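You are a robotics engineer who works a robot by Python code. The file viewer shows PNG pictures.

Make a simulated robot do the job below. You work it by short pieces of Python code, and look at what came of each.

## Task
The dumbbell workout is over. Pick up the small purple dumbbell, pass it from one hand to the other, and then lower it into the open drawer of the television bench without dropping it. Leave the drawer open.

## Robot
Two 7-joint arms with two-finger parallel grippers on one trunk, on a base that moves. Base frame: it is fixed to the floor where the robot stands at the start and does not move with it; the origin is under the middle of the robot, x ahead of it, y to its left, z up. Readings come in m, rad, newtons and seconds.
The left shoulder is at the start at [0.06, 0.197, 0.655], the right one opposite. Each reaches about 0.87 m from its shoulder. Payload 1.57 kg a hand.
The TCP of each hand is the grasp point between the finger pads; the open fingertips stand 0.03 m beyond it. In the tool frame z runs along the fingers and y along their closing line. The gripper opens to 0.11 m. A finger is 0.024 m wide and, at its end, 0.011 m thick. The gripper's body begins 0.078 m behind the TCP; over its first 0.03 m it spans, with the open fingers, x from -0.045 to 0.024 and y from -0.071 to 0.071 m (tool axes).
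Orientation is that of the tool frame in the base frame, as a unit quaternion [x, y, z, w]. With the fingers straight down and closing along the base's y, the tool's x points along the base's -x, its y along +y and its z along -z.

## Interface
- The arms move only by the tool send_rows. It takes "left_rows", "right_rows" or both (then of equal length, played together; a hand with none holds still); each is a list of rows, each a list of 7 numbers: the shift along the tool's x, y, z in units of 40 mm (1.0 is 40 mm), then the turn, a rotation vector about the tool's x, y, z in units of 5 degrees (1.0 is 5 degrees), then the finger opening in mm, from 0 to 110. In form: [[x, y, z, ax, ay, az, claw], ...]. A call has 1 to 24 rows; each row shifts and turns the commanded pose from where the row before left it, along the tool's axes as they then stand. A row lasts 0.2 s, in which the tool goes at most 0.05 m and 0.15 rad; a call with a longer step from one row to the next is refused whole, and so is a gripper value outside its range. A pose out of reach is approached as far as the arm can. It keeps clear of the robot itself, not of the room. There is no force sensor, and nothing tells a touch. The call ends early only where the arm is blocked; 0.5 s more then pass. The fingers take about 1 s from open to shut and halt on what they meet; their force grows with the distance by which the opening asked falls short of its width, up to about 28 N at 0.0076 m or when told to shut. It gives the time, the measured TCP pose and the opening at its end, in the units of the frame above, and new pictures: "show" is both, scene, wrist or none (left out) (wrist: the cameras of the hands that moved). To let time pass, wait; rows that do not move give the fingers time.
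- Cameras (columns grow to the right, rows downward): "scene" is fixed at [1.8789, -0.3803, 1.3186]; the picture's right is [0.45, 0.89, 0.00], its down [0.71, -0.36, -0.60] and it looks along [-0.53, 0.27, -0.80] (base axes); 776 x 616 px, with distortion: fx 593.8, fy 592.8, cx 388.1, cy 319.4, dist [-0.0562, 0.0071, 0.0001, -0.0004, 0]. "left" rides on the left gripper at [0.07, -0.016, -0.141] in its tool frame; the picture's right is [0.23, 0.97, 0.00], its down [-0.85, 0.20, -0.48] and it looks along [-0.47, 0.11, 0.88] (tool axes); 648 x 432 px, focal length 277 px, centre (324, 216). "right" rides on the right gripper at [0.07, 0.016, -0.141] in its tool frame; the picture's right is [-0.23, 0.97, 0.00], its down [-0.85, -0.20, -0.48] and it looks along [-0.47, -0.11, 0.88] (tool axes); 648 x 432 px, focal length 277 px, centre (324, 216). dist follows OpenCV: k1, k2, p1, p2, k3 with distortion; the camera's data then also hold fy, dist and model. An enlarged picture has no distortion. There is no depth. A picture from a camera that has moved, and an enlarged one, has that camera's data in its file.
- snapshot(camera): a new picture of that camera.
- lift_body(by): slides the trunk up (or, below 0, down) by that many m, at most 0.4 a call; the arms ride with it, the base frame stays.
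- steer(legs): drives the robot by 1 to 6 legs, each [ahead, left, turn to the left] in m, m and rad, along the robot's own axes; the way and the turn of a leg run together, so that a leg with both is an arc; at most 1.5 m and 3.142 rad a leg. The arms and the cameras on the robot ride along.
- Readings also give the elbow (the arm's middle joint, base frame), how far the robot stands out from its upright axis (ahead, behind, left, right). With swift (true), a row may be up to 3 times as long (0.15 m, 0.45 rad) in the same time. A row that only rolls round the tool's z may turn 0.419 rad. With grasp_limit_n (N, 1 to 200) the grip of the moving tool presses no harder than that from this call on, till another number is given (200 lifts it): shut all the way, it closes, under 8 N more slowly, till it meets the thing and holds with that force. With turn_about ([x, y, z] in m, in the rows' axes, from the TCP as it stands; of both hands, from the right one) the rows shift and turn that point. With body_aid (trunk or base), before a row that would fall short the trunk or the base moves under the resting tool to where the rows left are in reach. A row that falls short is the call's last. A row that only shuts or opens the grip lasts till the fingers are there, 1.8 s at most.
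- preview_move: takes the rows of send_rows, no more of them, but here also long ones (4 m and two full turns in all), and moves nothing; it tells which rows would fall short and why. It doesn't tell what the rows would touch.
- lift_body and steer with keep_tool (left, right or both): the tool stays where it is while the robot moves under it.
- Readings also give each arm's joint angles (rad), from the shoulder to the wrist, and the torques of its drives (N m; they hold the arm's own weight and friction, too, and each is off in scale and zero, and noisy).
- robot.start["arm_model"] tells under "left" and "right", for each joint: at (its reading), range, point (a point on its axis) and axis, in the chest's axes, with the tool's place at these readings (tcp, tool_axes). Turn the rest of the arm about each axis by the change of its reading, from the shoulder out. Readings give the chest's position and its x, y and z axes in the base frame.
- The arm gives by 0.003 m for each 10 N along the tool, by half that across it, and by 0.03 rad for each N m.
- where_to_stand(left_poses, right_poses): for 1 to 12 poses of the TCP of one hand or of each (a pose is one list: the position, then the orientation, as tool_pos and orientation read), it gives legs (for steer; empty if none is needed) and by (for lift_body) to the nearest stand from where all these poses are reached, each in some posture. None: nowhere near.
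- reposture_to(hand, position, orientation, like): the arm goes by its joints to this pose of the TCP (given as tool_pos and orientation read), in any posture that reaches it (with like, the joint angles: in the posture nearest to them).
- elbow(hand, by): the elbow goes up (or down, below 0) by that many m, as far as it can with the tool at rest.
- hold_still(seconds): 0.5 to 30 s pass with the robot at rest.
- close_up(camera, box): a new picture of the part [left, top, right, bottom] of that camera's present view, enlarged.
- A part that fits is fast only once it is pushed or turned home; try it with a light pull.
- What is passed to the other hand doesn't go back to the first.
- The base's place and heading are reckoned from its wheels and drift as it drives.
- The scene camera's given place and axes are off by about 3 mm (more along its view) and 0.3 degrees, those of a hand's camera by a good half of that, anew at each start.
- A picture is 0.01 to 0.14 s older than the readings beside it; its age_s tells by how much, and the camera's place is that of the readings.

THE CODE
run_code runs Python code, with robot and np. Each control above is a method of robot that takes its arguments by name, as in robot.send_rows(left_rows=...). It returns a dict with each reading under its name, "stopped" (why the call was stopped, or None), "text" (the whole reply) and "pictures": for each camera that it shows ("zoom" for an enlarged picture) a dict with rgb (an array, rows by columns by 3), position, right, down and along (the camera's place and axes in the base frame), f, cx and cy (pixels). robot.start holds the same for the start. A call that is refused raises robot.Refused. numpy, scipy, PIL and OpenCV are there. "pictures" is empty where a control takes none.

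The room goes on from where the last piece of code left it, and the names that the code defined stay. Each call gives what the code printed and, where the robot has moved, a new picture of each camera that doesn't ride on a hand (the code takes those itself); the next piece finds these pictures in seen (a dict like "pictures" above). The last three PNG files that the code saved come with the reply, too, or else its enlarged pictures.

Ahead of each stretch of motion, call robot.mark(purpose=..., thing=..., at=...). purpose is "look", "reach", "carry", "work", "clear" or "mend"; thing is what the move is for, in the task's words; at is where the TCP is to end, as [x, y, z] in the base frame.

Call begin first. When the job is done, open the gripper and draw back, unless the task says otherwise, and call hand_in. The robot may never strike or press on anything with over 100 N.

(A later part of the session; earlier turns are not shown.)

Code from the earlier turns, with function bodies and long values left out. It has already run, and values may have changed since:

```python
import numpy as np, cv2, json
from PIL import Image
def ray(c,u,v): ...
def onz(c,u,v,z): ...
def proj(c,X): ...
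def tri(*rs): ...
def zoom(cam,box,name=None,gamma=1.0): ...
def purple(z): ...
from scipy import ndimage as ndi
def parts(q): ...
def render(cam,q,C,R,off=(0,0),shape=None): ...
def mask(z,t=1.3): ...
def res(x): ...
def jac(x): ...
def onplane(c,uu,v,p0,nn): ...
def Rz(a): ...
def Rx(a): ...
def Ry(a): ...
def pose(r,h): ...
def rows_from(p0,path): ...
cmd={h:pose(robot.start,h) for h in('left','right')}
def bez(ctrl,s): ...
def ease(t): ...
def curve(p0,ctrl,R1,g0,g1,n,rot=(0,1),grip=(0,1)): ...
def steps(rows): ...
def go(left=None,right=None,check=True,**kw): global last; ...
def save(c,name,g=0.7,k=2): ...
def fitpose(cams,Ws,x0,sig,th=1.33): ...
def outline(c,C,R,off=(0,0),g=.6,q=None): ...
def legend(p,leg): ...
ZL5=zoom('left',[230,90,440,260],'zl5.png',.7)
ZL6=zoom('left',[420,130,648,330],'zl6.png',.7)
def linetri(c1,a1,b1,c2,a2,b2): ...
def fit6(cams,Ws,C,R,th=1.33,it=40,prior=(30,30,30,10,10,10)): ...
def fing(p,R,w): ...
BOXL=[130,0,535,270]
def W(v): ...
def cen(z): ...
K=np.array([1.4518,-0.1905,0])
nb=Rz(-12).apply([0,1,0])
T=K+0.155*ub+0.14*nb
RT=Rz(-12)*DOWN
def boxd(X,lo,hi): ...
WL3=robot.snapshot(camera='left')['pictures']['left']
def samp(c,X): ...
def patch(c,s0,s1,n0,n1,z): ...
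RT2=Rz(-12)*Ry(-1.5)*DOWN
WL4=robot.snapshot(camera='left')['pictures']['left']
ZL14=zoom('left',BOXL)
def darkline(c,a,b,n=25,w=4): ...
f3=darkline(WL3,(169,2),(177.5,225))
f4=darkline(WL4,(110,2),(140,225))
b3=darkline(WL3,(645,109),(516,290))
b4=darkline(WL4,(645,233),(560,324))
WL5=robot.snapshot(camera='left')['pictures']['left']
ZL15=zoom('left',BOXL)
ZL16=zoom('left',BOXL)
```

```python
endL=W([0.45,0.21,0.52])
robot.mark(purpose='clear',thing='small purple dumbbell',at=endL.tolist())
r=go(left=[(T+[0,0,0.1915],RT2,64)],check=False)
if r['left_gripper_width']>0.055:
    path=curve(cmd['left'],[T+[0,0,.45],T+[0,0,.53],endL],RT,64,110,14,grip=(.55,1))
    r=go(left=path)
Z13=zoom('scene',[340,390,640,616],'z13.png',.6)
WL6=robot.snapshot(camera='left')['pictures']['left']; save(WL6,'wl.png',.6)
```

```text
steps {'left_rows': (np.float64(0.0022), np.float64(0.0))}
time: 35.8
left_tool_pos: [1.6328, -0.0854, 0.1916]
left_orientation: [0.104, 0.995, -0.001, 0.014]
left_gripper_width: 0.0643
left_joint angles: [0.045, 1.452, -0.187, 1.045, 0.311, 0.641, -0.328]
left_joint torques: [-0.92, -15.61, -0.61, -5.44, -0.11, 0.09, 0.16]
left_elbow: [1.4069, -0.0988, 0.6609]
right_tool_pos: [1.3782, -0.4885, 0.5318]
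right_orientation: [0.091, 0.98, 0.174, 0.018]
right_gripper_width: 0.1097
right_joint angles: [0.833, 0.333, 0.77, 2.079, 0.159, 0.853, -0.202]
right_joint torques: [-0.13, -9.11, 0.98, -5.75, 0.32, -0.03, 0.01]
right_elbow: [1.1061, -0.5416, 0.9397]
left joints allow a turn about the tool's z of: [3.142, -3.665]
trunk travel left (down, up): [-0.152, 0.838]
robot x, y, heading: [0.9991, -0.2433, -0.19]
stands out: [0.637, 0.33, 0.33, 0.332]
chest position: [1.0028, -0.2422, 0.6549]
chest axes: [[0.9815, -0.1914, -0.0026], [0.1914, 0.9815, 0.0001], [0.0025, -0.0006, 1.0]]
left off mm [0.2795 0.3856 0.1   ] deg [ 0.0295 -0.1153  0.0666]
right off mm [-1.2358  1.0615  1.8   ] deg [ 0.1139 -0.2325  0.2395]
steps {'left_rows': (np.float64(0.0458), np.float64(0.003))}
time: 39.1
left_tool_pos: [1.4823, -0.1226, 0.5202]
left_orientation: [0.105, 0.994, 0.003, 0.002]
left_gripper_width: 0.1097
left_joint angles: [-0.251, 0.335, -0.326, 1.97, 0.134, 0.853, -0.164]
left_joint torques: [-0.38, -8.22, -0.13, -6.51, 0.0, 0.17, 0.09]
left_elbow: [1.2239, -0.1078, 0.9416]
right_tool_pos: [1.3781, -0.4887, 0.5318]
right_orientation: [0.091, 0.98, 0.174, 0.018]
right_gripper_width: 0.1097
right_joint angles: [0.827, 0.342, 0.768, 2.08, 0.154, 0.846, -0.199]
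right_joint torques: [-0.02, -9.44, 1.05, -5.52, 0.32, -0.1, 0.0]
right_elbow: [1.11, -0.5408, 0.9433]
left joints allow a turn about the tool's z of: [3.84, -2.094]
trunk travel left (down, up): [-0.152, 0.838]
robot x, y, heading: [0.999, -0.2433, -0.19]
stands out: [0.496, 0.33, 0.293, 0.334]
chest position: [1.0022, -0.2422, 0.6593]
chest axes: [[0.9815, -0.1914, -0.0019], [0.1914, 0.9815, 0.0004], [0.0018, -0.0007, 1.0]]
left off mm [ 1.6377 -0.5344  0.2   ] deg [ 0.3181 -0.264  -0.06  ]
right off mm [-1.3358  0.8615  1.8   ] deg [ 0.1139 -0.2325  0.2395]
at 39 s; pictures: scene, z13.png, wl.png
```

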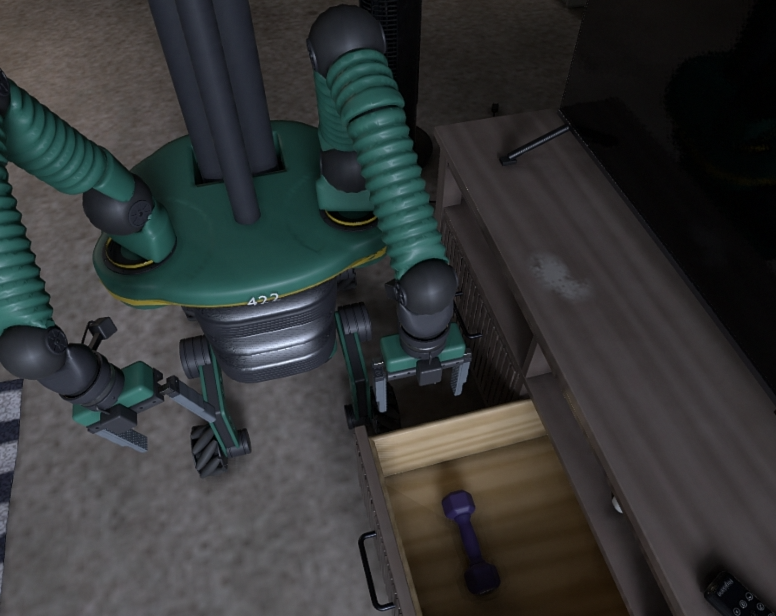

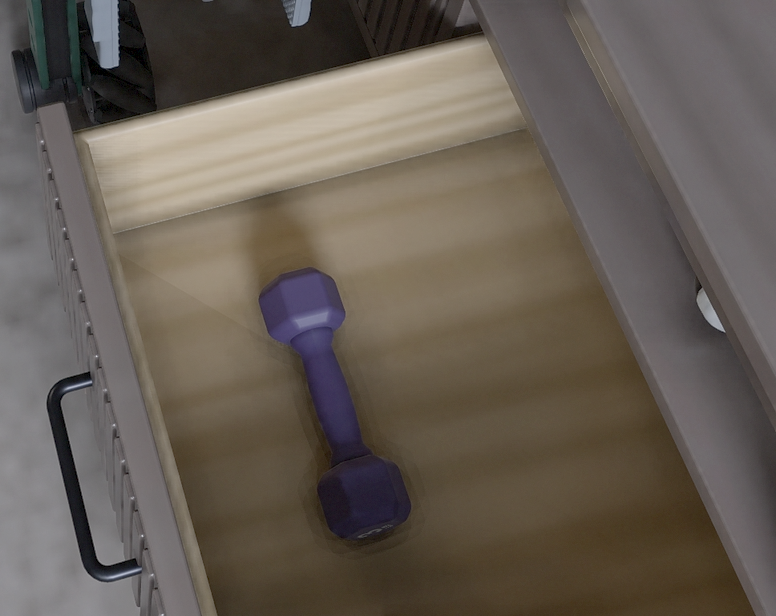

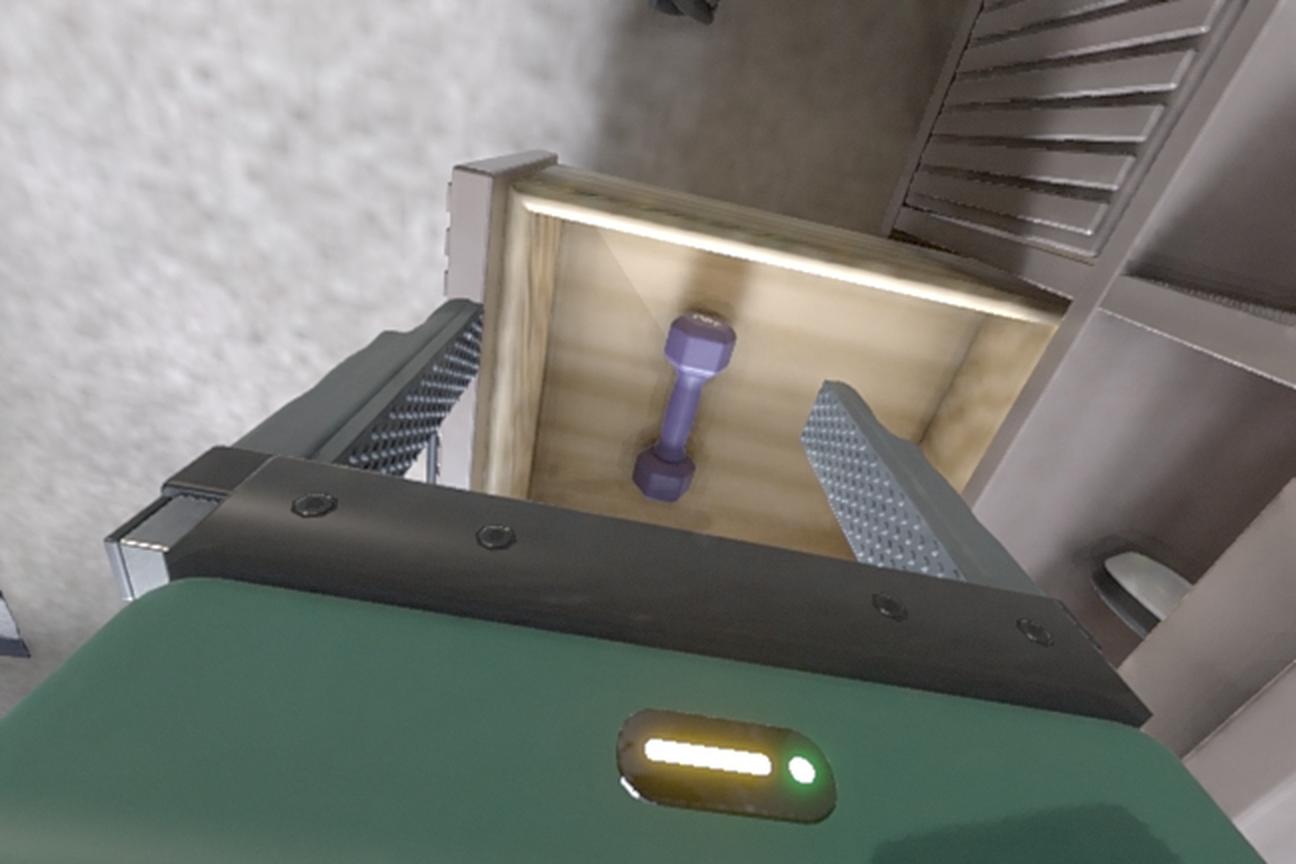

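Request:
hand_in()

```text
Handed in.
```

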